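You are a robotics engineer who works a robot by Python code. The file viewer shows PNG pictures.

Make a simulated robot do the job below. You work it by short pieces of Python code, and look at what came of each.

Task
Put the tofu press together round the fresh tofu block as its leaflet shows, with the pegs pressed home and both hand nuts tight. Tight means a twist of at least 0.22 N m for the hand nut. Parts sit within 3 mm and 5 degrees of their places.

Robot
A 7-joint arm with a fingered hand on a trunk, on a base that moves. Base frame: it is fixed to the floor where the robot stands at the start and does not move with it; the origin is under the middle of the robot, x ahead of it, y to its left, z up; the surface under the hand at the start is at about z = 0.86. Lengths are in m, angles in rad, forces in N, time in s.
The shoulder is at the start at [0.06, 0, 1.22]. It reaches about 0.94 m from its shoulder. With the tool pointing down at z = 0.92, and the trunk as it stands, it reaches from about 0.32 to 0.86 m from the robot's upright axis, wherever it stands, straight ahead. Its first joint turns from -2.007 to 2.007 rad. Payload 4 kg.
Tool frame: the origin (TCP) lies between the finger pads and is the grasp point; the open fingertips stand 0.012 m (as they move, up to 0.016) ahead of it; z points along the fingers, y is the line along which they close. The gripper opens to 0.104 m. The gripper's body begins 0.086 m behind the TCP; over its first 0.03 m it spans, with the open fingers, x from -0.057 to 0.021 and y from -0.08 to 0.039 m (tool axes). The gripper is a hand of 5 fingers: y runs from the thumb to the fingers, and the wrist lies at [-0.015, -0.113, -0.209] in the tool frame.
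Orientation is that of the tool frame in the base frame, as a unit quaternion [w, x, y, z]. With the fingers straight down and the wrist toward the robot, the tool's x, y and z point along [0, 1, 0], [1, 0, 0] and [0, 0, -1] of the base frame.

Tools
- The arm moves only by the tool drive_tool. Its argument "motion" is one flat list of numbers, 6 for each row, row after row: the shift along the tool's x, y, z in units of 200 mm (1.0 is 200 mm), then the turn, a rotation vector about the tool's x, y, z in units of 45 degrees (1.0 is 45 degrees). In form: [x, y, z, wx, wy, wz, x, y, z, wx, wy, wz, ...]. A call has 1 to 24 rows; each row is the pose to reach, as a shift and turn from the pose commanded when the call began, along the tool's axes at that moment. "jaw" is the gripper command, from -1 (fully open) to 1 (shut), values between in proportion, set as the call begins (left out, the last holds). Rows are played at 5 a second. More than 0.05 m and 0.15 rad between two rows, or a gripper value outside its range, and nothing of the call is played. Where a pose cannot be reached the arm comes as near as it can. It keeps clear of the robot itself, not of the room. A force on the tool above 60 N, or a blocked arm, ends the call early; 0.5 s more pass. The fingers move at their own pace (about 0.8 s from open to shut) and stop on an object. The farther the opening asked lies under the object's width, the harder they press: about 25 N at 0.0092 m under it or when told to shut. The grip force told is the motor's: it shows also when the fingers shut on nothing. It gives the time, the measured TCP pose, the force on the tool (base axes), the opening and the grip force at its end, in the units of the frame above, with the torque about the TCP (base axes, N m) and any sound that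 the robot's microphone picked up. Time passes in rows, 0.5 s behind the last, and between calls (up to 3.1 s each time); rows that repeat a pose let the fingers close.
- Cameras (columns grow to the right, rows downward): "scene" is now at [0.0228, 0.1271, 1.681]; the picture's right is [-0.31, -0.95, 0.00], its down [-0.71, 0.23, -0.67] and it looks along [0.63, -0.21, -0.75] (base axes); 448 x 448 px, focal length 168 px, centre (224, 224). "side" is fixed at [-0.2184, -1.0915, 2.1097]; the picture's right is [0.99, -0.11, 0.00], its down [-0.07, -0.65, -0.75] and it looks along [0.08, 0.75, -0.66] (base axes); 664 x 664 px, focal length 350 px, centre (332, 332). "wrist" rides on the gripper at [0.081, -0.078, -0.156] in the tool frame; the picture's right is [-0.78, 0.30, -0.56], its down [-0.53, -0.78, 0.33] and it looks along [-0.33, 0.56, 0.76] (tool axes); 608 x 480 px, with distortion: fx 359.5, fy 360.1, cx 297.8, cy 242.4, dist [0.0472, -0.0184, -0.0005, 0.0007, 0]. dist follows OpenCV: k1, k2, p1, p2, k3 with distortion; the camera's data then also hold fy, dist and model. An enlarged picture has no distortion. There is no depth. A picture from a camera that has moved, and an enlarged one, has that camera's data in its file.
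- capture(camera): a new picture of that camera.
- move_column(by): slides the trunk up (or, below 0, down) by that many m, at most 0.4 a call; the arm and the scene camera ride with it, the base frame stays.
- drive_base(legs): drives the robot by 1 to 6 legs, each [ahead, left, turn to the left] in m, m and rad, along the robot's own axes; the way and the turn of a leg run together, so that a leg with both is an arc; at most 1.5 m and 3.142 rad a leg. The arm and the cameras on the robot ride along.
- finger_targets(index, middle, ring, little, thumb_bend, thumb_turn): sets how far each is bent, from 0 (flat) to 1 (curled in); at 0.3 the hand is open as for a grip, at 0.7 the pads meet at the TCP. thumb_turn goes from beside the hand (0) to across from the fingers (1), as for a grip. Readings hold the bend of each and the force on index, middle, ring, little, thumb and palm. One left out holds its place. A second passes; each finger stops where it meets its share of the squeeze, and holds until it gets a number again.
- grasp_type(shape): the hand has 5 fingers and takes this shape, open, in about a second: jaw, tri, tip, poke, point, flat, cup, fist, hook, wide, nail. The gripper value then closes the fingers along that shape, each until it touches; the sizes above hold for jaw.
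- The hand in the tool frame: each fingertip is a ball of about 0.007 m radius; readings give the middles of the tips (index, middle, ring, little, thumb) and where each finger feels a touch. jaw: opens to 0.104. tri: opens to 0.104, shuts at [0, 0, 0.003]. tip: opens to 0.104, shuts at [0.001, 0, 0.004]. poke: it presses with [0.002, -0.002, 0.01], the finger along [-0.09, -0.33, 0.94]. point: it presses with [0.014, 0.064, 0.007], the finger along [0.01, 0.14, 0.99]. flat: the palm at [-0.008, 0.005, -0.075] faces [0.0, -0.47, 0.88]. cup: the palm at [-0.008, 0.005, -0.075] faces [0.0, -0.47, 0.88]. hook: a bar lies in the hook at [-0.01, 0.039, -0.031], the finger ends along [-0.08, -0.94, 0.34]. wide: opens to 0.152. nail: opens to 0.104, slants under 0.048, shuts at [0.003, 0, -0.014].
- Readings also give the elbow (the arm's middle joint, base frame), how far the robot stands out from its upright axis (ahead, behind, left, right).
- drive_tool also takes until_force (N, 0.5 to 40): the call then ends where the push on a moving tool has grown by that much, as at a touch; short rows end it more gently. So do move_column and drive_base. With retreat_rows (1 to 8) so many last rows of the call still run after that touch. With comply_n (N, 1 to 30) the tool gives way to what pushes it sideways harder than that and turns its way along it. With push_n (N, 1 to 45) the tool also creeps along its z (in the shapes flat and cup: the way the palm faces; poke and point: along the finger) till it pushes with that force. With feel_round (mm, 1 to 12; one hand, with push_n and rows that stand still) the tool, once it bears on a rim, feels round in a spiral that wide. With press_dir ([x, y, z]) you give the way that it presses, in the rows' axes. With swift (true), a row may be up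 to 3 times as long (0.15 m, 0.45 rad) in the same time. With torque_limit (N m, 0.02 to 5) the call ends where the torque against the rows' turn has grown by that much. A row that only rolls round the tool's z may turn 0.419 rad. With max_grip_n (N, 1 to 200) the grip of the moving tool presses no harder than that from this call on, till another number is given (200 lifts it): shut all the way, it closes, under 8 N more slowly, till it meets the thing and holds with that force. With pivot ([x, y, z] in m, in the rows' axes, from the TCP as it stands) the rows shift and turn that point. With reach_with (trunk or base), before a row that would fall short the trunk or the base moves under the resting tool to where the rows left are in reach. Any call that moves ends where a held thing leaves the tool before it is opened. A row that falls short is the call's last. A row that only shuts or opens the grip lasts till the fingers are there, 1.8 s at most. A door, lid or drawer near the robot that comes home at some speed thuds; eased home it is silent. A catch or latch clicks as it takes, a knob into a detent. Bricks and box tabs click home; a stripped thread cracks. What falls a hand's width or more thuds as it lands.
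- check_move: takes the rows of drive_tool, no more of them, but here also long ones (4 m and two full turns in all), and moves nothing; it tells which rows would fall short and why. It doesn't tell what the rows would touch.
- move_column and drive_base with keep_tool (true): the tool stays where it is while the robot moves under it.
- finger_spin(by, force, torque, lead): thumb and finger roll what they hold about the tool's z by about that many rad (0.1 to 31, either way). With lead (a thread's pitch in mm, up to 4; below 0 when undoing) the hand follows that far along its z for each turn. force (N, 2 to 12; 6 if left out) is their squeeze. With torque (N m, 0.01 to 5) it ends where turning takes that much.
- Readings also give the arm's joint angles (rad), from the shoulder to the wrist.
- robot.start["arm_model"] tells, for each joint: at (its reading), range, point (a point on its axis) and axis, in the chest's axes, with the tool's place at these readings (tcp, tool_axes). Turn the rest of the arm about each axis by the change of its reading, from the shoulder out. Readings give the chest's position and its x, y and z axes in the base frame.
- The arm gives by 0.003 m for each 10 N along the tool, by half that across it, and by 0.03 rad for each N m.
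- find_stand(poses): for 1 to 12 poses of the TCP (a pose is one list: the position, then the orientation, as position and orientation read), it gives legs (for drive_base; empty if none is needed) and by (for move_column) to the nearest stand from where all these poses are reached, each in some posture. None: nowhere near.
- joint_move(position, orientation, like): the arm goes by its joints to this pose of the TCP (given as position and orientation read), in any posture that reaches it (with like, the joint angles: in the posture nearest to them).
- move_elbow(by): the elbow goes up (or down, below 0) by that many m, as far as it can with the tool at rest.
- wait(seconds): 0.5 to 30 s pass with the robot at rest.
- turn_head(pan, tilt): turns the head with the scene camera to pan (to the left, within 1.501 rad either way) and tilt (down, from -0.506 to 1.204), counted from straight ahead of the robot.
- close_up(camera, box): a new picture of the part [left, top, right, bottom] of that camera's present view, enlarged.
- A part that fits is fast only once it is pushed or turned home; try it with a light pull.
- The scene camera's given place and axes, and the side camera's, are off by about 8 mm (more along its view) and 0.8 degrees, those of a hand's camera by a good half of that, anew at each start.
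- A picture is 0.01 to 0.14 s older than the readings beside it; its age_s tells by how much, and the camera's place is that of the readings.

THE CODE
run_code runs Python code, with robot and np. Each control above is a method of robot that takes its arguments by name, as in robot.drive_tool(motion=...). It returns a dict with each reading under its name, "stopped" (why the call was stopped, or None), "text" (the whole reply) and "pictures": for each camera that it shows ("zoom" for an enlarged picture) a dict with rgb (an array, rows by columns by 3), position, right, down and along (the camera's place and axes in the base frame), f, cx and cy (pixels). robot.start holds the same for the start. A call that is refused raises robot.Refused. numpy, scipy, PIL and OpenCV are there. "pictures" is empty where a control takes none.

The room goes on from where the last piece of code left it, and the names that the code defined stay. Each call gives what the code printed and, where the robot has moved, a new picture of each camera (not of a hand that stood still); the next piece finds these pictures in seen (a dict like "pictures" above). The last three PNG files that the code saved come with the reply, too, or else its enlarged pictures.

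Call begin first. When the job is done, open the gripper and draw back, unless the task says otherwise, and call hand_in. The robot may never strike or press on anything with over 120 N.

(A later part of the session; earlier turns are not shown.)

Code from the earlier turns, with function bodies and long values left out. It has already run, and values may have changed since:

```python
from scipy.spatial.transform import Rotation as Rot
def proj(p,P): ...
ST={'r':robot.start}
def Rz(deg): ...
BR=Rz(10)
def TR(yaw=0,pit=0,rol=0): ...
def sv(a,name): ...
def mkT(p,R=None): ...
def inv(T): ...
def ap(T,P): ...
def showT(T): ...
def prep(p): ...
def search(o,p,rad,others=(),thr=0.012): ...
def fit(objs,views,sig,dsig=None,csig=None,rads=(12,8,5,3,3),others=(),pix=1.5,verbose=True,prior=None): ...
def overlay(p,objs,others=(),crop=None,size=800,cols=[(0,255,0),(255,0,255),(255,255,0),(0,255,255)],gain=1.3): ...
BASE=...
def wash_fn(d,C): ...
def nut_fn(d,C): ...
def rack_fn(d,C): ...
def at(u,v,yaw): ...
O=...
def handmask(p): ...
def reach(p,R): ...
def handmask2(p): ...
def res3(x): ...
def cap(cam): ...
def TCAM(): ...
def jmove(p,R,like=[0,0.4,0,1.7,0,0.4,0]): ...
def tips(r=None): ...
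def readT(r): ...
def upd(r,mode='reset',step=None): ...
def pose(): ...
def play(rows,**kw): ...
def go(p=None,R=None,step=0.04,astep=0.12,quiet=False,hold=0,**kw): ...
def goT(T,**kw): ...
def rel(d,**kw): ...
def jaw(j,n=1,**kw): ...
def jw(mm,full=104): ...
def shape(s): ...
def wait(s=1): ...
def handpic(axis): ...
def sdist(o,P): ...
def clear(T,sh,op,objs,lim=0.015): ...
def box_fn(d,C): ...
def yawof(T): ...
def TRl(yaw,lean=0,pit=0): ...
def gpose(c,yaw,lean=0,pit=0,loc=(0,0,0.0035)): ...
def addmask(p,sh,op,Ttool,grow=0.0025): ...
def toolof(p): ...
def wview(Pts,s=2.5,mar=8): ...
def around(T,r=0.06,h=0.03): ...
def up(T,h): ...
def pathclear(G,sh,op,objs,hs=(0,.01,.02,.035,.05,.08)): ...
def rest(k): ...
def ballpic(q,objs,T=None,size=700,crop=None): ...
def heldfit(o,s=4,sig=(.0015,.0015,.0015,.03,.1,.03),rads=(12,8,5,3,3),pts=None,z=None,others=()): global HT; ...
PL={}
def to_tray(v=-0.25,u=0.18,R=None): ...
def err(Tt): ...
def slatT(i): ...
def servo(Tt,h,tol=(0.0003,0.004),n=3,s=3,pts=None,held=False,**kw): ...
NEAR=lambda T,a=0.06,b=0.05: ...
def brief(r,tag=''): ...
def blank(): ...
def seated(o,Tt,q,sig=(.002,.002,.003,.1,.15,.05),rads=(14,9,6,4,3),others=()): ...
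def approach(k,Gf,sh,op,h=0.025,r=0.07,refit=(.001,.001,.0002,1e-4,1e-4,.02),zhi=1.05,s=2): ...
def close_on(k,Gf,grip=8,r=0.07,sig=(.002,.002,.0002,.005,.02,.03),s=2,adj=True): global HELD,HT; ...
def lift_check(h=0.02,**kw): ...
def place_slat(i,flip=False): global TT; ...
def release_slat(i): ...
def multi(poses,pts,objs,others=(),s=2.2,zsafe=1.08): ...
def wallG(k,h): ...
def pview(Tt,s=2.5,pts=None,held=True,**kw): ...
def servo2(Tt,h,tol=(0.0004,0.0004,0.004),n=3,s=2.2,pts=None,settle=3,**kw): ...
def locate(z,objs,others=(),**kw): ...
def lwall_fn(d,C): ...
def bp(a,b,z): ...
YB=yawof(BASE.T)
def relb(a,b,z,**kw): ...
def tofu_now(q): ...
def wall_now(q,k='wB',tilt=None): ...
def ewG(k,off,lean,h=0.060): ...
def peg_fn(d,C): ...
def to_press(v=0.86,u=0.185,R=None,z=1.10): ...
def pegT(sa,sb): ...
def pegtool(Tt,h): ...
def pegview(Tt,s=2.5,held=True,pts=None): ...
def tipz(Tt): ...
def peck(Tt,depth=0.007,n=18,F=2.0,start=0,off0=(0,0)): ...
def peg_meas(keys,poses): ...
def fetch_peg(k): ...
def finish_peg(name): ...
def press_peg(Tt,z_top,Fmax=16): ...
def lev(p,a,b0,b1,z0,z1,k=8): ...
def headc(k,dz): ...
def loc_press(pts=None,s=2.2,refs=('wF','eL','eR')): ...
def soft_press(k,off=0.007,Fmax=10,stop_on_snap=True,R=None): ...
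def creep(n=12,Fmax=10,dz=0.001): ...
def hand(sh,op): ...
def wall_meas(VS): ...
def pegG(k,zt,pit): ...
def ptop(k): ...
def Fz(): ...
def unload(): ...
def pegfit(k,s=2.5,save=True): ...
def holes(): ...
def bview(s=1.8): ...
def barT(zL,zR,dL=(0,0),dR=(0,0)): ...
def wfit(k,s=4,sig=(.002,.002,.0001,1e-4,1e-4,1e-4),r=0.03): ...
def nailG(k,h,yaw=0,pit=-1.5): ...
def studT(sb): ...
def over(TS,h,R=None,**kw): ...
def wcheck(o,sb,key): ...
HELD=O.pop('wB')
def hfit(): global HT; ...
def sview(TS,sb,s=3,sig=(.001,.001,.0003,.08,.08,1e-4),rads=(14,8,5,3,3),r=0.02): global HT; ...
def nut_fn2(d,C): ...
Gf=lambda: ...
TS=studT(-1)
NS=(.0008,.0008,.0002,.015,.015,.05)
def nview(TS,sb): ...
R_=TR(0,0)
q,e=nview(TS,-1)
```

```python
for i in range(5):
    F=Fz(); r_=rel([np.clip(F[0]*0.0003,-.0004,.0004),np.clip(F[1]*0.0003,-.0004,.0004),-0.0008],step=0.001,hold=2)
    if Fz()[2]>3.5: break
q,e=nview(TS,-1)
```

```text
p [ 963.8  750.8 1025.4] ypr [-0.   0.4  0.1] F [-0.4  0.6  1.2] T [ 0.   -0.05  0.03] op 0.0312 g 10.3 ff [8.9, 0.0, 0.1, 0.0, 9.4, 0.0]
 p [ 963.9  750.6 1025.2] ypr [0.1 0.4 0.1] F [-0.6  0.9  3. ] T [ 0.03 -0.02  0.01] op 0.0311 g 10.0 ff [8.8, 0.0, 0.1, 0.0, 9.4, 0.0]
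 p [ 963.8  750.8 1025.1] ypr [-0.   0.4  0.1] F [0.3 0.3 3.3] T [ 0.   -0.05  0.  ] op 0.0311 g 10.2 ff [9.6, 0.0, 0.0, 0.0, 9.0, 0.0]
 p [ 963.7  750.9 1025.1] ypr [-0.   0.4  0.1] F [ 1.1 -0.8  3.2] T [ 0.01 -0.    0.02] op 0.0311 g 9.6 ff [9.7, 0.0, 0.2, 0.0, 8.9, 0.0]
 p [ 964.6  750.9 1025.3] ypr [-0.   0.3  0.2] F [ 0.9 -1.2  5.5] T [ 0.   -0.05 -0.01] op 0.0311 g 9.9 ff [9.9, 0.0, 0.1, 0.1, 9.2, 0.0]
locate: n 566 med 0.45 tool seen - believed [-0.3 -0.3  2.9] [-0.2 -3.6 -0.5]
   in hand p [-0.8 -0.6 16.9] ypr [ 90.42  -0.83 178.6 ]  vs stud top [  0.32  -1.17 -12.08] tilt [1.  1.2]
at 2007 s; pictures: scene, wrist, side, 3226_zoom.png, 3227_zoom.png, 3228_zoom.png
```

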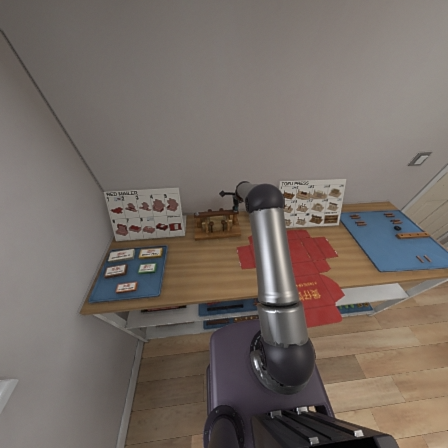

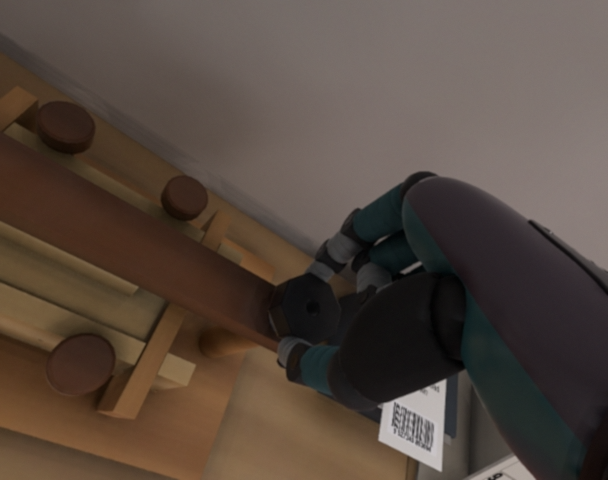

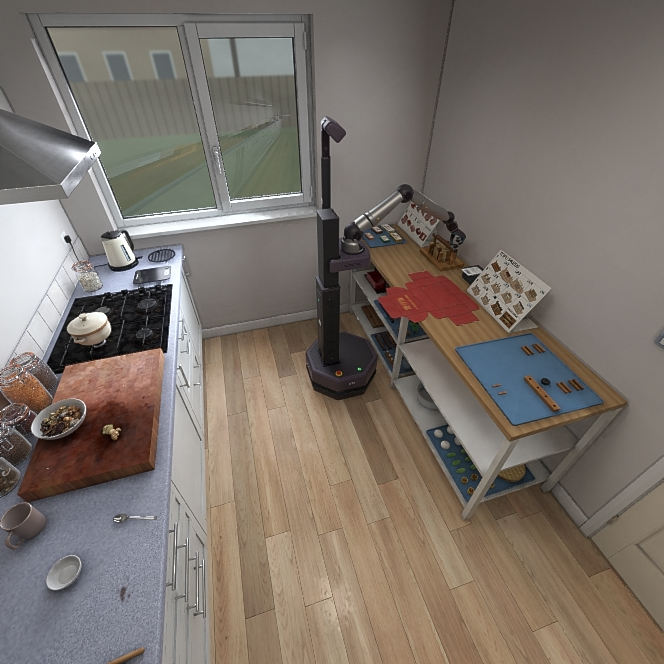

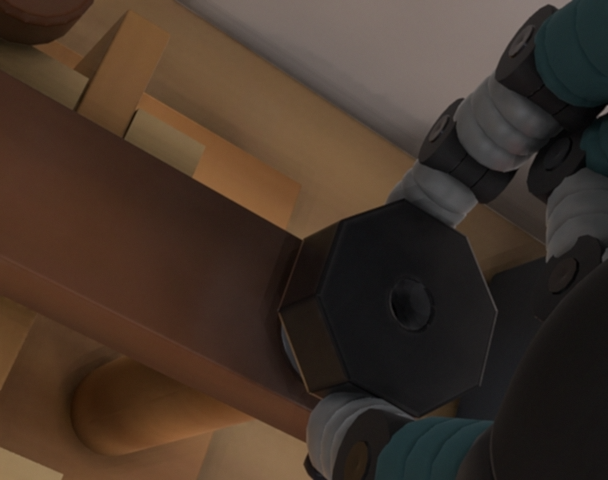

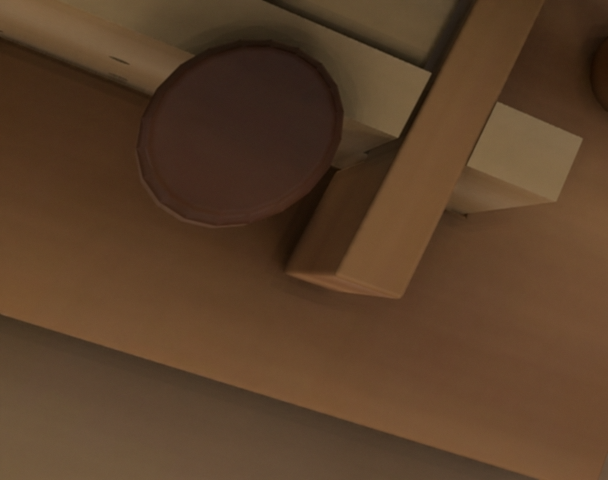

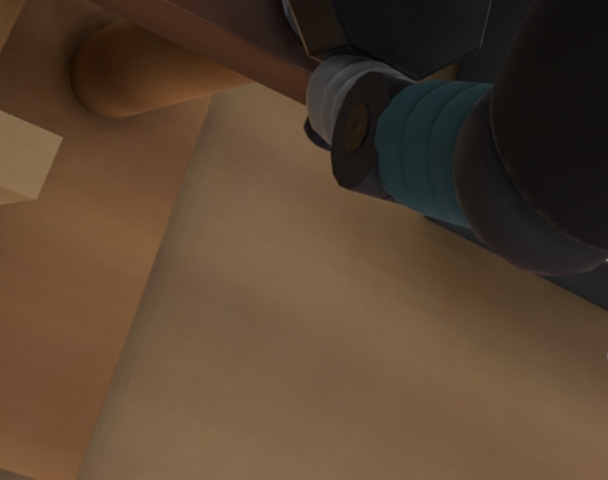

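```python
rel([-0.0002,0.0003,0.0015],step=0.001,hold=2)
def turn(deg,step=7,piv=(-0.0002,-0.0007,0),lead=0.0,hold=0,**kw):
    n=max(1,int(np.ceil(abs(deg)/step))); rows=[]
    for i in range(1,n+1):
        a=np.radians(deg*i/n); Rm=Rot.from_rotvec([0,0,a]).as_matrix(); d=np.array(piv)-Rm@np.array(piv); d[2]=lead*a/2/np.pi
        rows.append(np.r_[d/0.2,0,0,a/(np.pi/4)])
    rows+=[rows[-1]]*hold
    r_=play(rows,**kw); brief(r_); return r_
r_=turn(55,lead=0.00125,hold=2,torque_limit=0.12)
q,e=nview(TS,-1); print(r_['text'][-400:])
```

```text
p [ 964.6  750.9 1025.5] ypr [-0.   0.3  0.2] F [ 0.9 -1.1  4.9] T [-0.01 -0.02  0.02] op 0.0311 g 10.2 ff [10.0, 0.0, 0.0, 0.1, 8.8, 0.0]
 p [ 963.   751.3 1026.3] ypr [-54.6   0.2  -0.3] F [-0.1  0.1  3.2] T [-0.01  0.02  0.07] op 0.0309 g 10.0 ff [9.2, 0.0, 0.0, 0.0, 9.0, 0.1]
locate: n 409 med 0.68 tool seen - believed [-0.2 -1.  -1.6] [-1.1  2.3  4.9]
   in hand p [-0.7 -0.9 16.9] ypr [ 90.42  -0.57 178.59]  vs stud top [ -0.67  -1.42 -12.58] tilt [1.8 0.2]
78, 0.908, 1.082]
elbow: [0.3915, 0.9641, 1.3324]
joints allow a turn about the tool's z of: [0.524, -2.094]
trunk travel left (down, up): [-0.798, 0.192]
robot x, y, heading: [0.0566, 0.7699, 0.174]
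stands out: [0.815, 0.276, 0.276, 0.276]
chest position: [0.0576, 0.772, 1.2171]
chest axes: [[0.985, 0.1728, -0.002], [-0.1728, 0.985, -0.0011], [0.0018, 0.0015, 1.0]]
head pan, tilt: [-0.098, 0.801]
at 2010 s; pictures: scene, wrist, side, 3236_zoom.png, 3237_zoom.png, 3238_zoom.png
```

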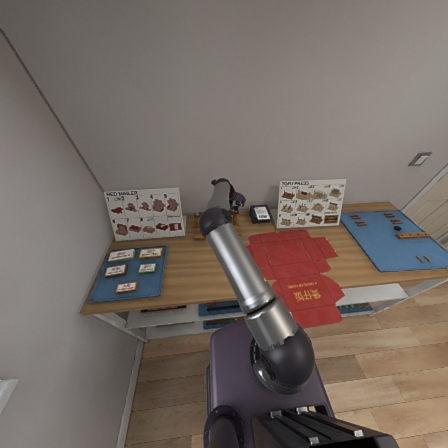

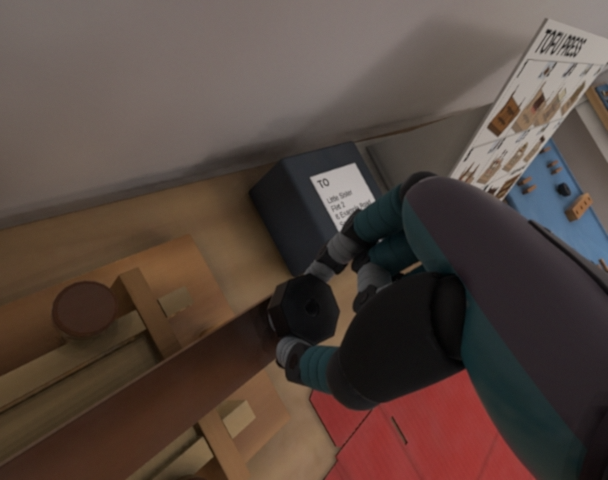

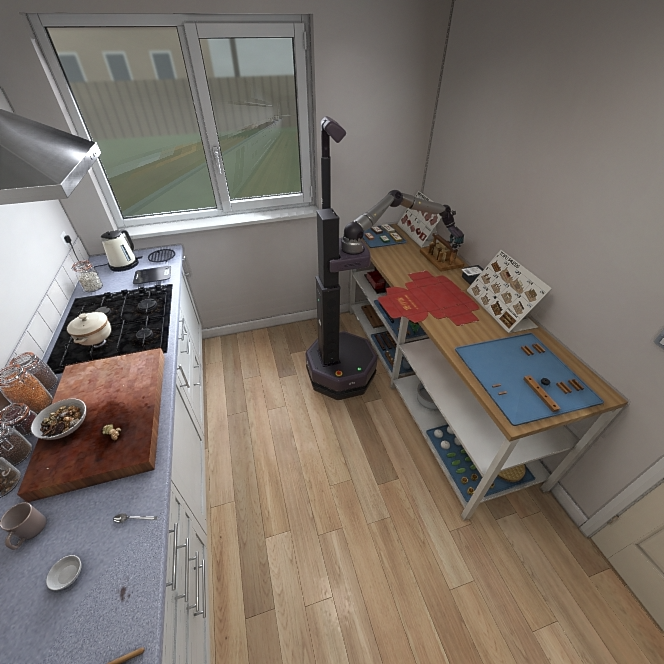

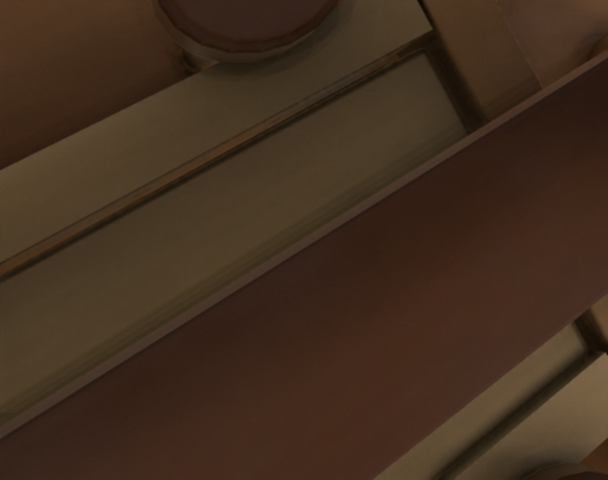

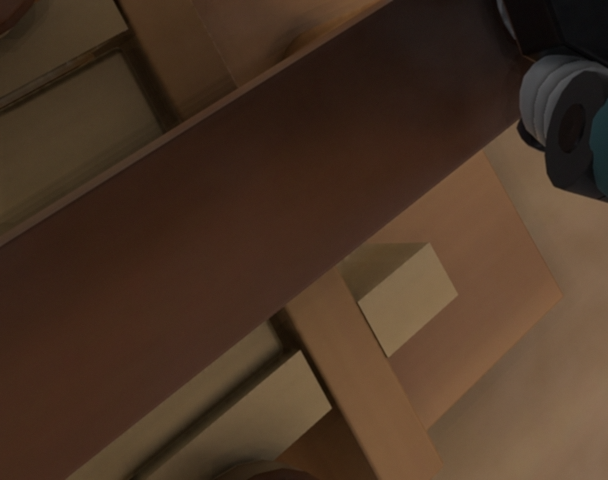

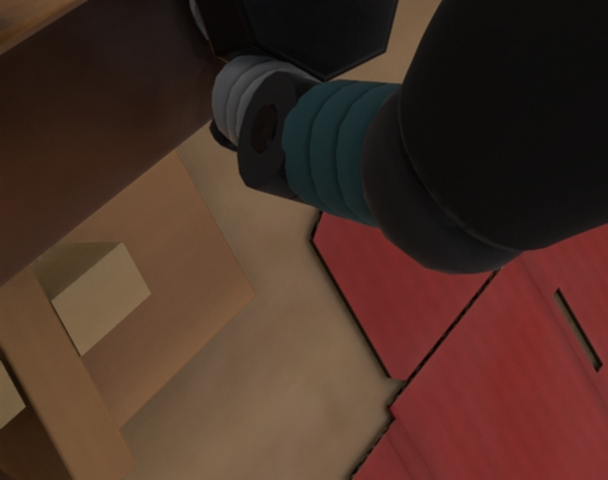

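```python
PL['nR']=HELD
r_=rel([0,0,0.0015],step=0.001,hold=1,quiet=True)
r_=jaw(jw(42),n=3); brief(r_)
def nut_meas(key,sb,s=3.5,save=True,yaw0=None):
    o=PL[key]; Tl=inv(BASE.T)@o.T
    yw=yawof(o.T)-YB if yaw0 is None else yaw0
    z=wview(np.vstack([ap(BASE.T,[[a,sb*0.115+b,zz] for a in(-.07,.06) for b in((-.06,.035) if sb>0 else (-.035,.12)) for zz in(0.0,0.14)])]),s)
    q,dd=locate(z,[BASE]+[x for k,x in PL.items() if k!=key],others=[o])
    best=None
    for dy in np.arange(0,45,5.0):
        o.T=BASE.T@mkT([0,sb*0.115,Tl[2,3]],Rz(yw+dy)); 
        idx,qq,nn,w=search(o,q,6,[BASE]+list(PL.values())); P=o.geo(np.array(q['position']))[0][idx]; r=((proj(q,P)-qq)*nn).sum(1); sc=(w*np.exp(-(r/3)**2)).sum()
        if best is None or sc>best[0]: best=(sc,o.T.copy())
    o.T=best[1]; fit(o,[q],(.0003,.0003,.003,.005,.005,.08),rads=(12,8,5,3,3),others=[BASE]+list(PL.values()),verbose=False)
    Tl=inv(BASE.T)@o.T; print(key,showT(Tl),'yaw mod45 %.1f'%(yawof(Tl)%45))
    if save: sv(overlay(q,[o,PL['bar']],crop=around(o.T,0.04),others=[BASE]+list(PL.values()),size=800,gain=1.8),'a.png')
    return q
def nutG(key,sb,yaw,dz=0.0135):
    c=bp(0,sb*115,0); c[2]=PL[key].T[2,3]+dz
    return gpose(c,yaw,0,0,loc=(0.0,-0.0008,0.0035))
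PL['nR'].T=BASE.T@mkT([0,-0.115,0.1192],Rz(-55-YB))
goT(nutG('nR',-1,-10),step=0.003,astep=0.12,hold=1,until_force=3)
q=nut_meas('nR',-1)
goT(nutG('nR',-1,-10),step=0.003,hold=1,until_force=3)
r_=upd(robot.finger_spin(by=6.28,force=6,lead=1.25,torque=0.1)); brief(r_)
q=nut_meas('nR',-1)
```

```text
p [ 962.9  752.3 1024.3] ypr [-54.8   0.2  -0.4] F [ 0.  -0.2  0.4] T [ 0.01 -0.01 -0.02] op 0.0413 g 0.1 ff [0.0, 0.1, 0.1, 0.0, 0.1, 0.1]
 p [ 963.4  754.1 1024.4] ypr [-10.1   0.1  -0.2] F [ 0.4  0.4 -0.5] T [-0.01  0.02  0.  ] op 0.0413 g 0.1 ff [0.0, 0.0, 0.0, 0.1, 0.0, 0.0]
locate: n 538 med 0.61 tool seen - believed [ 0.4  1.1 -1.7] [-1.7 -0.8 -1.8]
nR p [  -0.  -115.1  120. ] ypr [-54.15   0.03   0.02] yaw mod45 35.9
 p [ 962.8  751.8 1027.4] ypr [-10.1   0.3  -0. ] F [-0.  -0.1 -0.6] T [-0.02  0.    0.  ] op 0.0413 g 0.1 ff [0.0, 0.0, 0.1, 0.0, 0.0, 0.1]
 p [ 962.4  751.9 1027.5] ypr [-10.1   0.3  -0. ] F [ 0.1  0.2 -0.1] T [-0.02  0.01 -0.03] op 0.0324 g 0.0 ff [0.0, 0.1, 0.1, 0.0, 0.0, 0.0]
    >> fingers rolled: 6.266 | strokes: 10
locate: n 540 med 0.61 tool seen - believed [-1.   0.3  0.9] [ 0.6 -3.3  0.3]
nR p [  -0. -115.  119.] ypr [-36.92   0.02   0.  ] yaw mod45 8.1
at 2039 s; pictures: scene, wrist, side, a.png
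```

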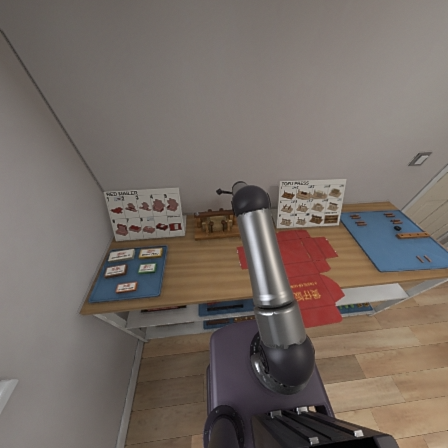

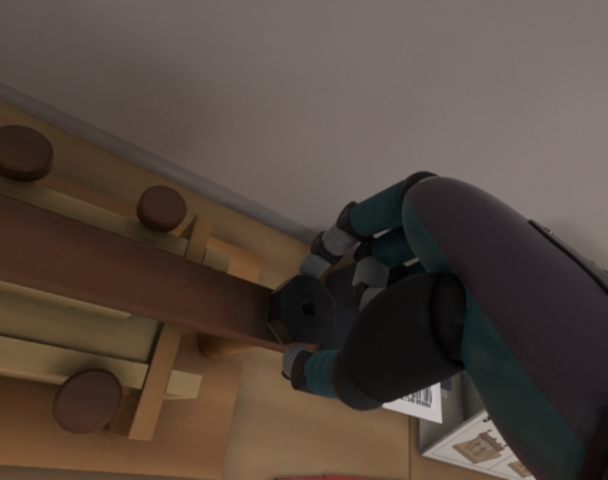

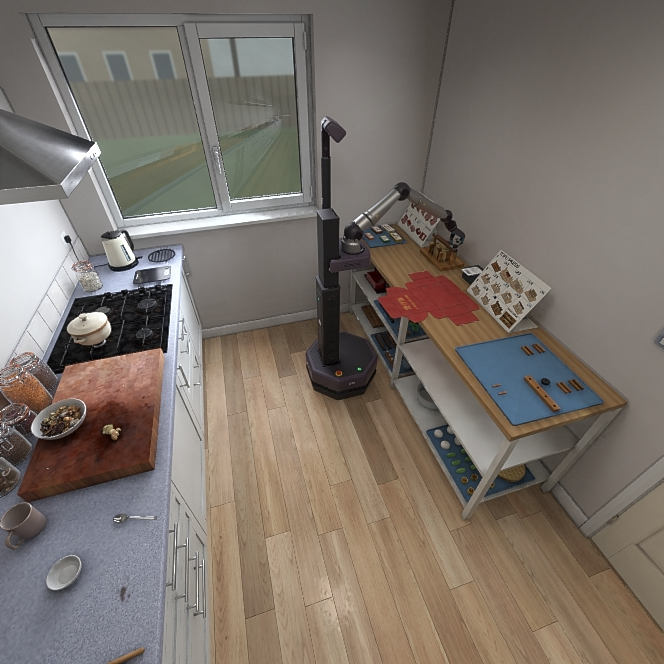

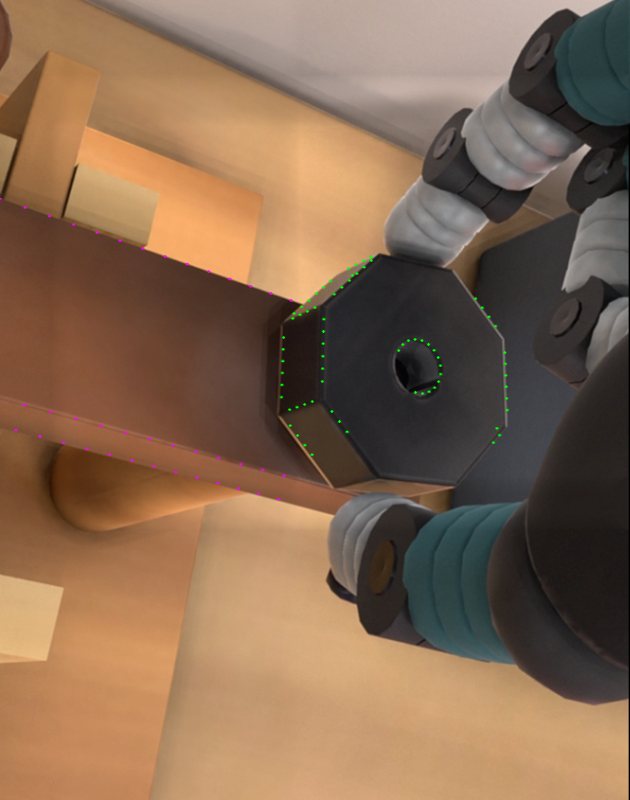

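```python
for it in range(3):
    goT(nutG('nR',-1,-10),step=0.003,hold=1,until_force=3,quiet=True,jaw=jw(40))
    r_=upd(robot.finger_spin(by=9.4,force=6,lead=1.25,torque=0.1)); brief(r_)
    q=nut_meas('nR',-1)
    if r_['stopped'] or r_.get('fingers rolled',0)<9: break
print(r_['text'])
```

```text
p [ 963.   750.5 1024.6] ypr [-10.1   0.3  -0. ] F [0.3 0.  0.1] T [-0.   -0.01  0.  ] op 0.0304 g 0.0 ff [0.1, 0.0, 0.1, 0.0, 0.0, 0.0]
    >> fingers rolled: 9.407 | strokes: 15
locate: n 497 med 0.68 tool seen - believed [-0.7  0.8 -0.2] [ 0.4 -3.3 -0.1]
nR p [  -0.  -115.   116.6] ypr [-26.    -0.01  -0.03] yaw mod45 19.0
 p [ 963.4  750.6 1024.1] ypr [-10.2   0.1  -0.4] F [ 0.2 -0.3  0. ] T [0.01 0.02 0.  ] op 0.0407 g 0.0 ff [0.1, 0.0, 0.1, 0.0, 0.0, 0.1]
    >> fingers rolled: 3.543 | strokes: 5 | stopped: the twist at the wrist rose to the torque asked for
locate: n 498 med 0.64 tool seen - believed [-0.3 -0.2  0.2] [ 0.1 -1.3  0.6]
nR p [  -0.1 -115.   116. ] ypr [ 0.02 -0.01  0.03] yaw mod45 0.0
t: 2085.3
position: [0.8184, 0.9065, 1.0241]
orientation: [0.002, 0.708, 0.706, -0.003]
ft_force: [0.1, 0.7, -0.6]
mean force: [0.27, -0.23, 0.02]
ft_torque: [0.01, 0.02, 0.0]
opening: 0.0407
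gripper_force: 0.0
shape: tip
bend: [0.53, 0.95, 0.97, 0.99, 0.54, 1.0]
finger forces: [0.1, 0.0, 0.1, 0.0, 0.0, 0.1]
fingertips: [[-0.0009, 0.0285, 0.004], [-0.0081, -0.0032, -0.0508], [-0.0245, -0.0063, -0.059], [-0.0358, -0.0073, -0.0646], [0.0017, -0.0291, 0.0039]]
joint angles: [-0.15, 1.012, -0.262, 1.091, 0.155, 0.426, 0.133]
elbow: [0.3971, 0.8736, 1.4042]
trunk travel left (down, up): [-0.798, 0.192]
robot x, y, heading: [0.0566, 0.7699, 0.172]
stands out: [0.826, 0.276, 0.276, 0.276]
chest position: [0.0579, 0.7716, 1.2171]
chest axes: [[0.985, 0.1728, -0.0022], [-0.1728, 0.985, -0.0008], [0.0021, 0.0011, 1.0]]
head pan, tilt: [-0.098, 0.801]
fingers rolled: 3.543
strokes: 5
stopped: the twist at the wrist rose to the torque asked for
at 2085 s; pictures: scene, wrist, side, a.png
```

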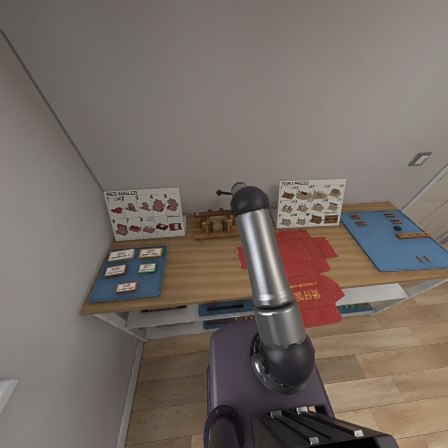

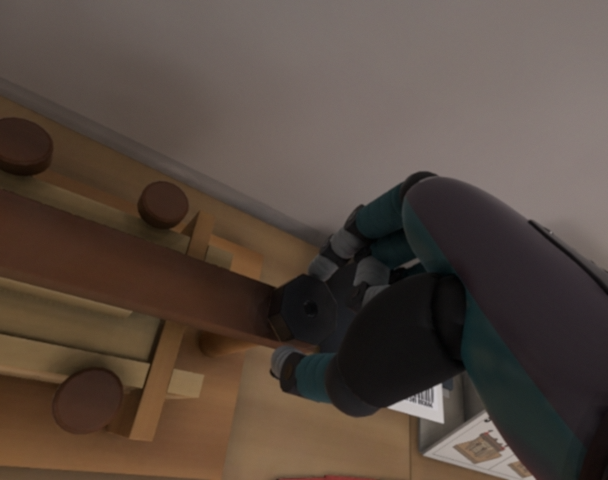

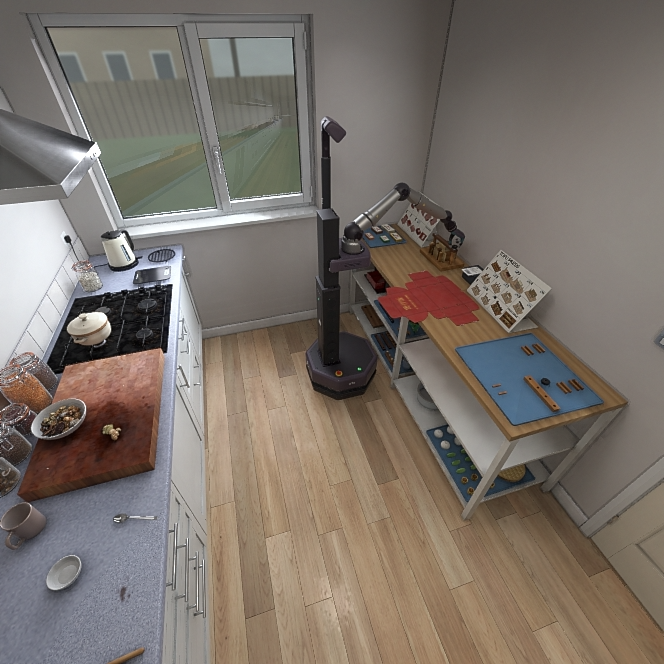

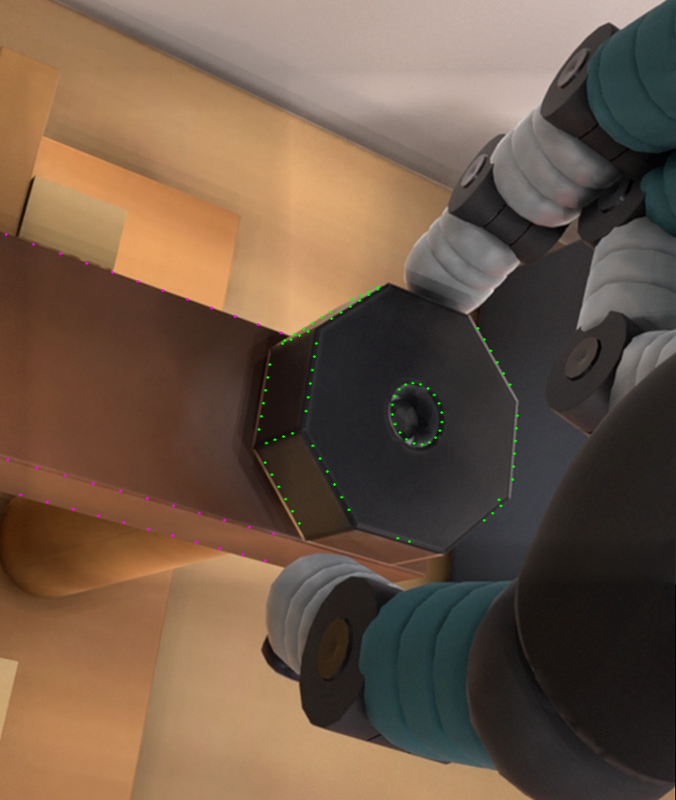

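```python
def tz(n=6):
    v=[];F=[]
    for i in range(n):
        r_=wait(0.5); v.append(r_['ft_torque'][2]); F.append(BR.T@np.array(r_.get('mean force',r_['ft_force'])))
    return float(np.mean(v)),float(np.std(v)/np.sqrt(n)),np.mean(F,0).round(1)
yw=yawof(PL['nR'].T); yw=(yw+10)%45-10; print(yw)
goT(nutG('nR',-1,yw,0.013),step=0.003,hold=1,until_force=3,jaw=jw(40))
print('free',tz(10))
r_=jaw(1,n=5,max_grip_n=22); brief(r_); print(r_.get('touch')); print('gripped',tz(6))
def inhand_yaw(key):
    o=PL[key]; z=wview(around(o.T,0.03),4); fit(o,[z],(.001,.001,.0005,.01,.01,.06),rads=(12,8,5,3),verbose=False); return yawof(o.T),z
y0,z=inhand_yaw('nR')
for i in range(4):
    turn(2.5,step=1.25,lead=0.00125,torque_limit=0.2); t=tz(6); y,z=inhand_yaw('nR'); print('  torque',t,'nut yaw %.1f'%y)
    if t[0]>0.2: break
sv(overlay(z,[PL['nR']],size=700,gain=1.8),'a.png')
```

```text
1.825627022977276
 p [ 964.1  750.4 1022.4] ypr [2.2 0.1 0.3] F [-0.2  0.  -0.1] T [-0.    0.03  0.04] op 0.0408 g 0.1 ff [0.1, 0.0, 0.1, 0.0, 0.0, 0.0]
free (0.004, 0.0035213633723318017, array([-0. ,  0.1,  0. ]))
 p [ 962.2  750.2 1022.5] ypr [2.2 0.1 0.1] F [ 0.6 -1.6 -0.1] T [-0.02  0.    0.14] op 0.0265 g 22.3 ff [23.4, 0.1, 0.0, 0.1, 22.3, 0.1]
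[[0.003, 0.018, 0.0047], None, None, None, [0.0002, -0.0169, 0.0043]]
gripped (0.07500000000000001, 0.04948344279767841, array([ 0.9, -3.3,  0. ]))
 p [ 963.4  750.4 1023.3] ypr [-0.2 -0.1  0.2] F [-0.1 -0.9 -0.1] T [ 0.05 -0.01  0.13] op 0.0259 g 22.2 ff [19.8, 0.0, 0.0, 0.1, 19.8, 0.1]
  torque (-0.03166666666666667, 0.043424050342502005, array([-0.1, -1.6,  0. ])) nut yaw 1.6
 p [ 962.5  748.8 1022.7] ypr [-2.9  0.  -0.2] F [-1.1 -4.3  0.4] T [-0.03  0.04 -0.06] op 0.0285 g 22.5 ff [19.4, 0.1, 0.0, 0.0, 21.2, 0.0]
  torque (0.02333333333333333, 0.025676044462869654, array([-1.2, -5.9, -0. ])) nut yaw 1.1
 p [ 963.8  747.6 1022.8] ypr [-5.2  0.  -0.2] F [ 1.1 -6.9  0.2] T [-0.03 -0.02  0.14] op 0.0292 g 22.3 ff [20.7, 0.0, 0.0, 0.0, 20.2, 0.0]
  torque (0.16666666666666666, 0.003849001794597503, array([ 0.4, -6.6, -0. ])) nut yaw -0.0
 p [ 962.4  747.6 1023.1] ypr [-7.6 -0.   0.2] F [ 0.3 -6.4  1. ] T [-0.04  0.03  0.18] op 0.0298 g 22.5 ff [20.9, 0.0, 0.1, 0.0, 20.4, 0.0]
  torque (0.17166666666666666, 0.005485671571703195, array([ 0.3, -5.8, -0. ])) nut yaw -1.9
at 2112 s; pictures: scene, wrist, side, a.png
```

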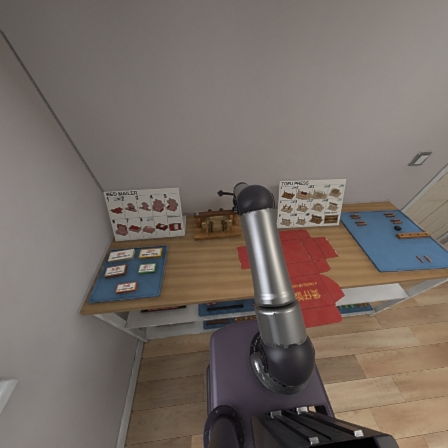

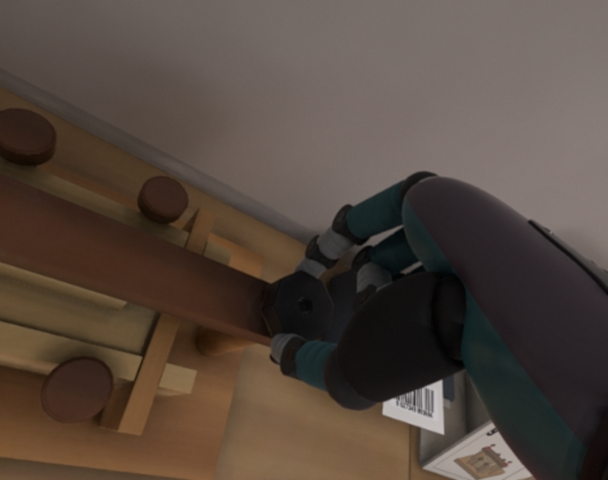

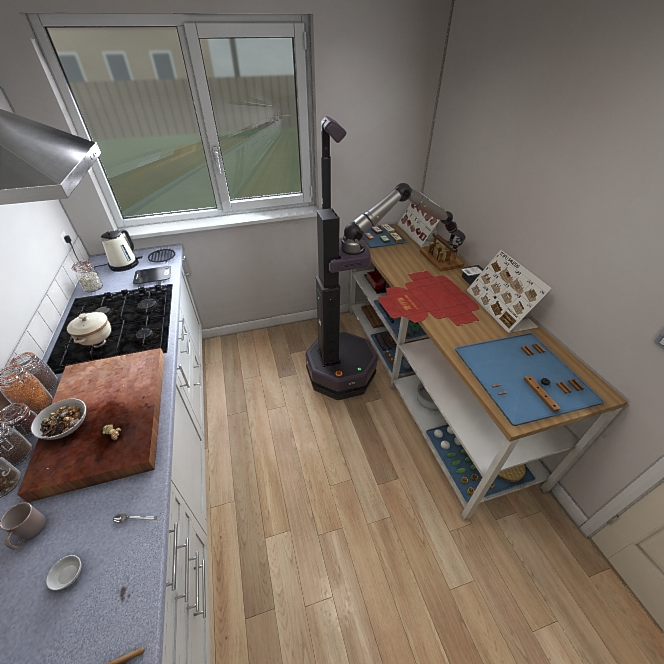

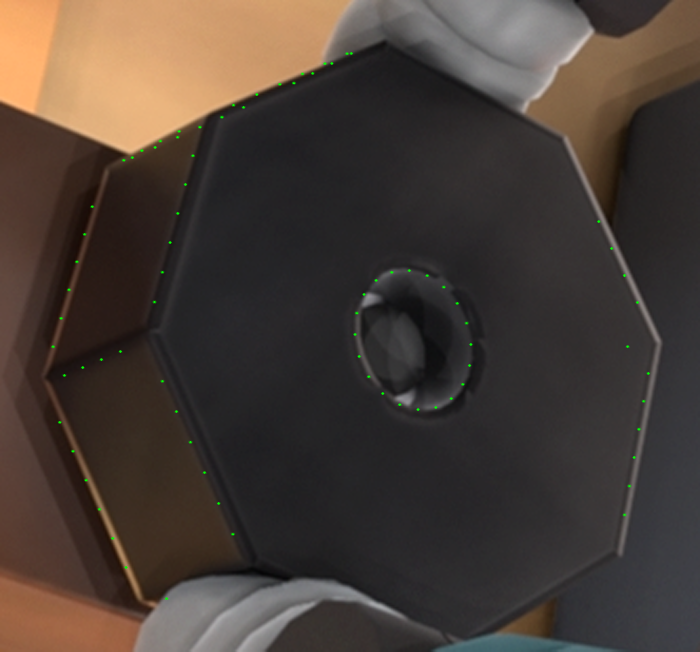

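```python
turn(-3,step=1.5)
r_=jaw(jw(44),n=3); brief(r_)
rel([0,0,0.035],step=0.006,quiet=True,until_force=3)
shape('tri'); jaw(jw(42),n=3)
q=nut_meas('nR',-1)
yw=yawof(PL['nR'].T); yw=(yw+15)%45-15; print(yw)
G=nutG('nR',-1,yw,0.0125); goT(up(G,0.018),step=0.006,hold=1,quiet=True,until_force=3); q=nut_meas('nR',-1)
goT(G,step=0.003,hold=1,until_force=3)
r_=jaw(1,n=5,max_grip_n=20); brief(r_); print(r_.get('touch')); print('gripped',tz(6))
y0,z=inhand_yaw('nR'); print(y0)
for i in range(5):
    turn(3,step=1.5,lead=0.00125,torque_limit=0.25); t=tz(5); y,z=inhand_yaw('nR'); print('  torque',t,'nut yaw %.1f'%y)
    if t[0]>0.24: break
sv(overlay(z,[PL['nR']],size=700,gain=1.8),'a.png')
```

```text
p [ 962.8  747.3 1023. ] ypr [-5.1  0.1  0.1] F [ 0.3 -5.9  0.3] T [-0.04  0.04  0.08] op 0.0296 g 22.2 ff [20.6, 0.0, 0.0, 0.0, 20.2, 0.0]
 p [ 963.9  746.5 1022.5] ypr [-4.4  0.2 -0.2] F [ 0.2  0.3 -0.2] T [-0.02 -0.01 -0.01] op 0.0431 g 0.0 ff [0.1, 0.0, 0.0, 0.1, 0.0, 0.1]
locate: n 595 med 0.57 tool seen - believed [-1.   1.1  0.3] [ 0.7 -1.5  0.5]
nR p [  -0.1 -115.   115.3] ypr [-5.38 -0.02  0.01] yaw mod45 39.6
-3.5656893249603954
locate: n 555 med 0.65 tool seen - believed [ 0.7 -0.8  0.5] [-0.1 -5.1  1.3]
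nR p [  -0.1 -115.1  115.1] ypr [-5.27 -0.    0.02] yaw mod45 39.7
 p [ 963.1  751.6 1021.7] ypr [-3.5  0.4  0.1] F [-0.2  0.4  0.4] T [-0.   -0.02  0.01] op 0.0425 g 0.0 ff [0.0, 0.0, 0.1, 0.0, 0.0, 0.1]
 p [ 963.   751.5 1021.4] ypr [-3.5  0.4  0.1] F [ 0.3 -0.3  0.1] T [ 0.    0.   -0.01] op 0.0295 g 20.3 ff [10.3, 7.0, 0.0, 0.0, 17.8, 0.1]
[[0.0078, 0.0181, 0.005], [-0.0071, 0.0179, 0.0028], None, None, [0.0, -0.0161, 0.0036]]
gripped (-0.043333333333333335, 0.011941214033447042, array([-0.2, -0.9, -0.1]))
-5.9975622221893
 p [ 963.3  751.9 1021.4] ypr [-6.6  0.4 -0.1] F [-0.9 -1.3 -0.2] T [-0.02 -0.03 -0.02] op 0.029 g 14.4 ff [6.6, 5.3, 0.0, 0.0, 12.7, 0.0]
  torque (-0.004, 0.004560701700396551, array([-0.2, -1.5,  0.1])) nut yaw -6.0
 p [ 963.3  751.9 1021.5] ypr [-9.4  0.4 -0.1] F [-0.2 -2.   0.1] T [-0.02 -0.04  0.08] op 0.0284 g 19.6 ff [9.2, 7.1, 0.0, 0.0, 17.5, 0.0]
  torque (0.11400000000000002, 0.004560701700396551, array([-0.9, -2.2,  0. ])) nut yaw -7.0
 p [ 963.   751.7 1021.5] ypr [-12.1   0.4  -0.3] F [-2.1 -2.4  0.9] T [ 0.03 -0.01  0.2 ] op 0.0273 g 20.1 ff [9.5, 6.7, 0.1, 0.1, 18.4, 0.0]
  torque (0.20400000000000001, 0.01314534138012399, array([-2.2, -3.2,  0.9])) nut yaw -9.5
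 p [ 962.6  751.2 1021.4] ypr [-15.1   0.4   0.1] F [-2.1 -3.8  1.2] T [0.02 0.03 0.2 ] op 0.0278 g 20.3 ff [10.9, 7.2, 0.1, 0.0, 19.1, 0.0]
  torque (0.16999999999999998, 0.01095445115010332, array([-1.3, -4.3,  0.1])) nut yaw -12.3
 p [ 963.   751.7 1021.2] ypr [-18.    0.4  -0.3] F [-3.4 -4.3  0.9] T [ 0.01 -0.02  0.27] op 0.0282 g 20.1 ff [9.8, 7.1, 0.0, 0.1, 19.5, 0.1]
  torque (0.21000000000000002, 0.011661903789690599, array([-2.4, -3.2,  0.1])) nut yaw -13.4
at 2146 s; pictures: scene, wrist, side, a.png
```

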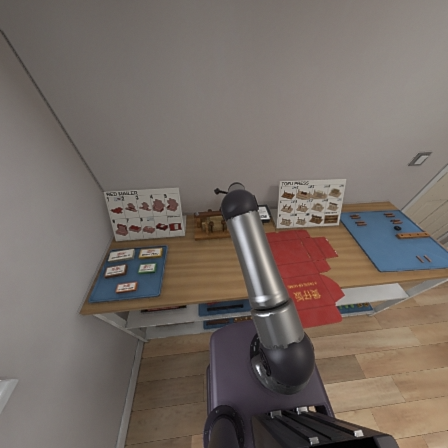

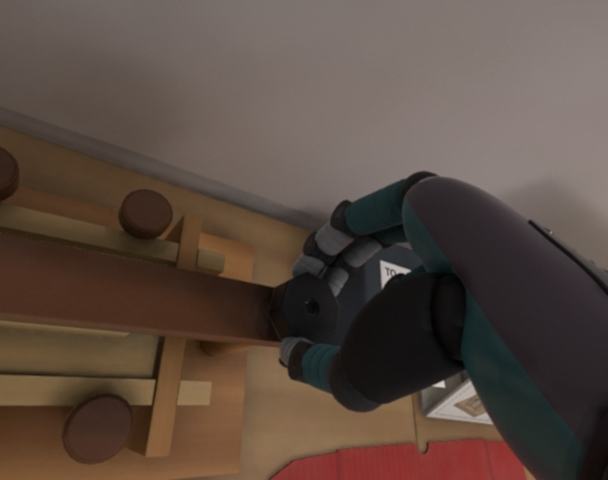

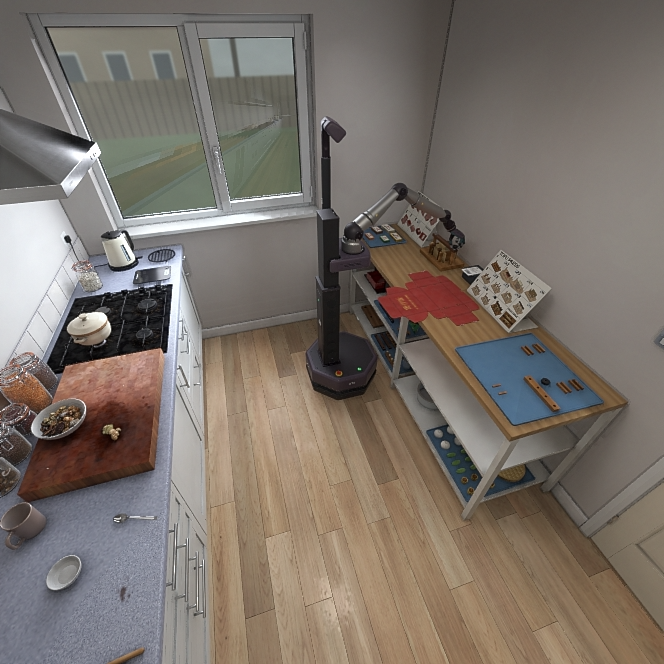

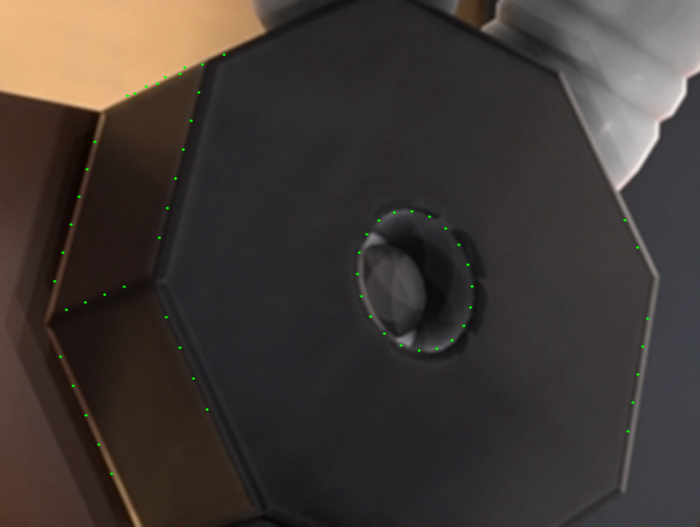

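```python
def tighten(key,goal=0.31,nmax=8,d=3):
    for i in range(nmax):
        F=Fz(); off=np.clip(F[:2]*0.00015,-0.0005,0.0005); 
        if np.hypot(*F[:2])>2.5: rel([off[0],off[1],0],step=0.001,quiet=True)
        r_=turn(d,step=1.5,lead=0.00125,torque_limit=0.3); t0=r_['ft_torque'][2]; t=tz(3); y,z=inhand_yaw(key); print('  torque',t0,t,'nut yaw %.1f'%y)
        if 'heard' in r_['text'] or (t[0]*3+t0)/4>goal: break
    return z
z=tighten('nR')
sv(overlay(z,[PL['nR']],size=700,gain=1.8),'a.png')
```

```text
p [ 962.6  751.5 1021.2] ypr [-21.    0.5  -0. ] F [-2.1 -3.6 -0.2] T [-0.   -0.01  0.2 ] op 0.0282 g 19.8 ff [10.7, 6.7, 0.0, 0.0, 19.0, 0.0]
  torque 0.2 (0.24, 0.012472191289246475, array([-2. , -2.7,  0.2])) nut yaw -14.5
 p [ 961.7  750.6 1021.8] ypr [-24.1   0.4  -0.1] F [-0.9 -2.9  0.1] T [ 0.03 -0.05  0.26] op 0.0281 g 20.4 ff [10.6, 6.6, 0.0, 0.1, 18.1, 0.0]
  torque 0.26 (0.24, 0.020548046676563257, array([-1.1, -3. ,  0.5])) nut yaw -16.9
 p [ 961.6  750.6 1021.9] ypr [-27.2   0.4  -0.3] F [-2.1 -2.7 -0.4] T [ 0.01 -0.02  0.22] op 0.0281 g 20.0 ff [10.7, 6.3, 0.0, 0.0, 18.0, 0.0]
  torque 0.22 (0.25, 0.004714045207910322, array([-1.5, -2.9,  0.3])) nut yaw -19.4
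 p [ 960.8  750.  1020. ] ypr [-29.8   0.5  -0.1] F [-2.  -2.5 -0.5] T [-0.01 -0.01  0.27] op 0.028 g 20.2 ff [10.6, 6.1, 0.0, 0.0, 18.1, 0.1]
  torque 0.27 (0.25666666666666665, 0.019051586888313606, array([-1.6, -2.5,  0.1])) nut yaw -21.6
 p [ 960.6  749.9 1019.9] ypr [-33.1   0.6  -0. ] F [-2.3 -2.9 -0.3] T [-0.02 -0.05  0.29] op 0.0279 g 19.9 ff [11.0, 6.0, 0.0, 0.0, 18.1, 0.0]
  torque 0.29 (0.26333333333333336, 0.015153535218873172, array([-1.6, -1.5,  0.1])) nut yaw -23.8
 p [ 960.5  749.6 1019.8] ypr [-36.1   0.5  -0.4] F [-4.  -1.   1.2] T [ 0.   -0.03  0.3 ] op 0.0276 g 19.6 ff [10.4, 5.8, 0.0, 0.0, 19.3, 0.0]
  torque 0.3 (0.2866666666666667, 0.01440164599646191, array([-4.1, -1.6,  0.5])) nut yaw -26.6
 p [ 961.1  750.6 1022. ] ypr [-39.1  -0.   -0.2] F [-2.8 -0.1 -1.1] T [ 0.02 -0.02  0.28] op 0.0281 g 20.1 ff [11.8, 5.3, 0.0, 0.1, 19.0, 0.0]
  torque 0.28 (0.21333333333333335, 0.00544331053951817, array([-2.4, -1.1, -0.1])) nut yaw -28.1
 p [ 960.8  750.4 1022.1] ypr [-42.3   0.1   0.1] F [-1.6 -1.1 -0.4] T [-0.05 -0.01  0.31] op 0.0271 g 19.7 ff [11.8, 5.5, 0.1, 0.1, 18.3, 0.1]
  torque 0.31 (0.26666666666666666, 0.019626135258506327, array([-1.2, -0.7,  0. ])) nut yaw -28.9
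at 2168 s; pictures: scene, wrist, side, a.png
```

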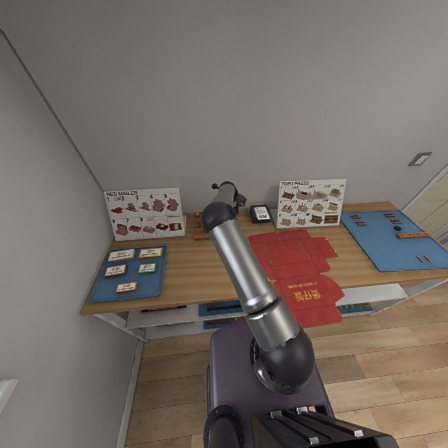

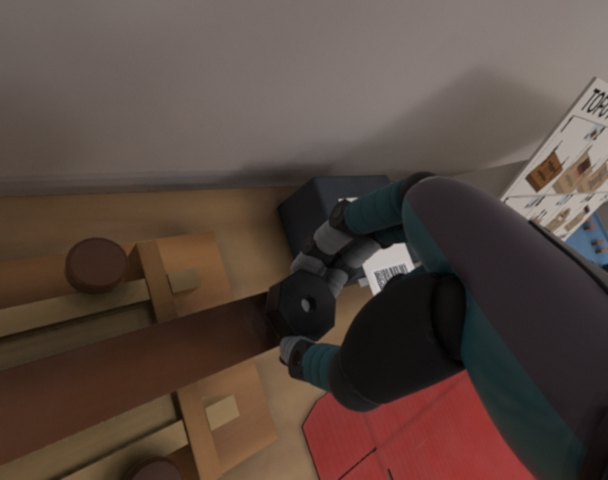

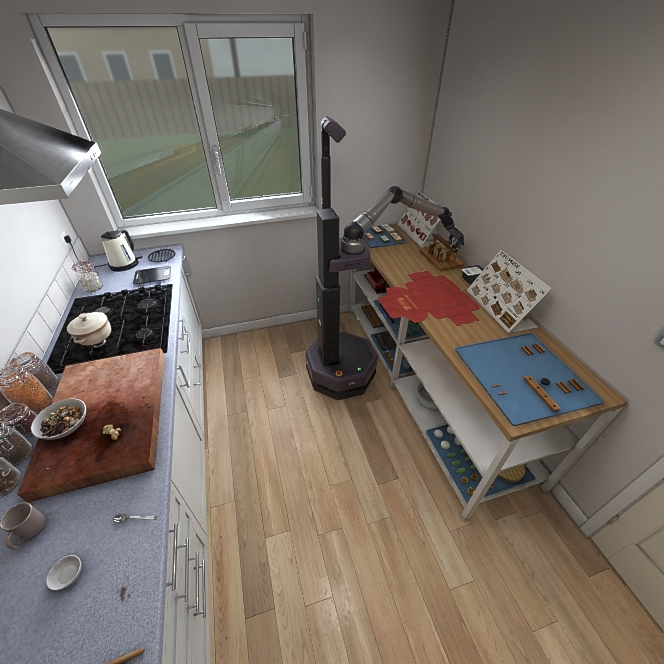

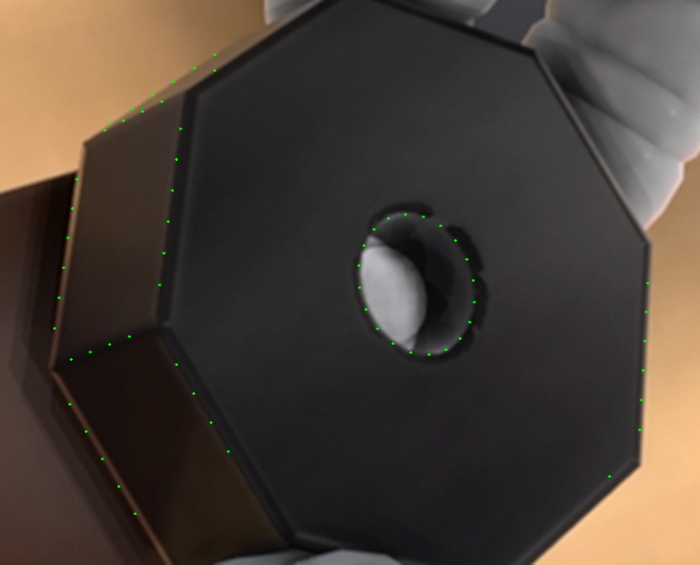

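```python
turn(-3,step=1.5); print(tz(2))
r_=jaw(jw(44),n=3); brief(r_)
rel([0,0,0.04],step=0.006,quiet=True,until_force=3)
go([0.955,0.75,1.07],TR(-5,0),quiet=True,hold=1)
q=nut_meas('nR',-1)
to_tray(-0.25,0.17)
for yaw in (16.8,-28.2,61.8):
    G=gpose(ap(O['nB'].T,[0,0,0.0135]),yaw,0,0,loc=(0.0008,-0.0015,0.0035)); print(yaw,pathclear(G,'tip',42,rest('nB')))
```

```text
p [ 959.8  750.7 1021.7] ypr [-39.3   0.3   0. ] F [-2.5 -1.7  0. ] T [0.   0.01 0.2 ] op 0.0277 g 20.4 ff [13.7, 5.7, 0.1, 0.0, 18.6, 0.0]
(0.235, 0.010606601717798212, array([-1.3, -1.7,  0.4]))
 p [ 959.9  751.1 1021.8] ypr [-39.7   0.3   0. ] F [-0.2 -0.3  0.2] T [0.   0.01 0.03] op 0.0456 g 0.1 ff [0.0, 0.0, 0.0, 0.1, 0.1, 0.1]
locate: n 613 med 0.55 tool seen - believed [ 0.   0.4 -0. ] [ 0.2 -0.9 -2.4]
nR p [  -0.2 -115.   115.4] ypr [-29.42  -0.02   0.03] yaw mod45 15.6
robot (array([ 0.1546, -0.242 ,  1.2178]), np.float64(-0.2758098791783894))
robot (array([ 0.1688, -0.2512,  1.2172]), np.float64(-0.03749223962654291))
16.8 {}
-28.2 {}
61.8 {}
at 2185 s; pictures: scene, wrist, side, a.png
```

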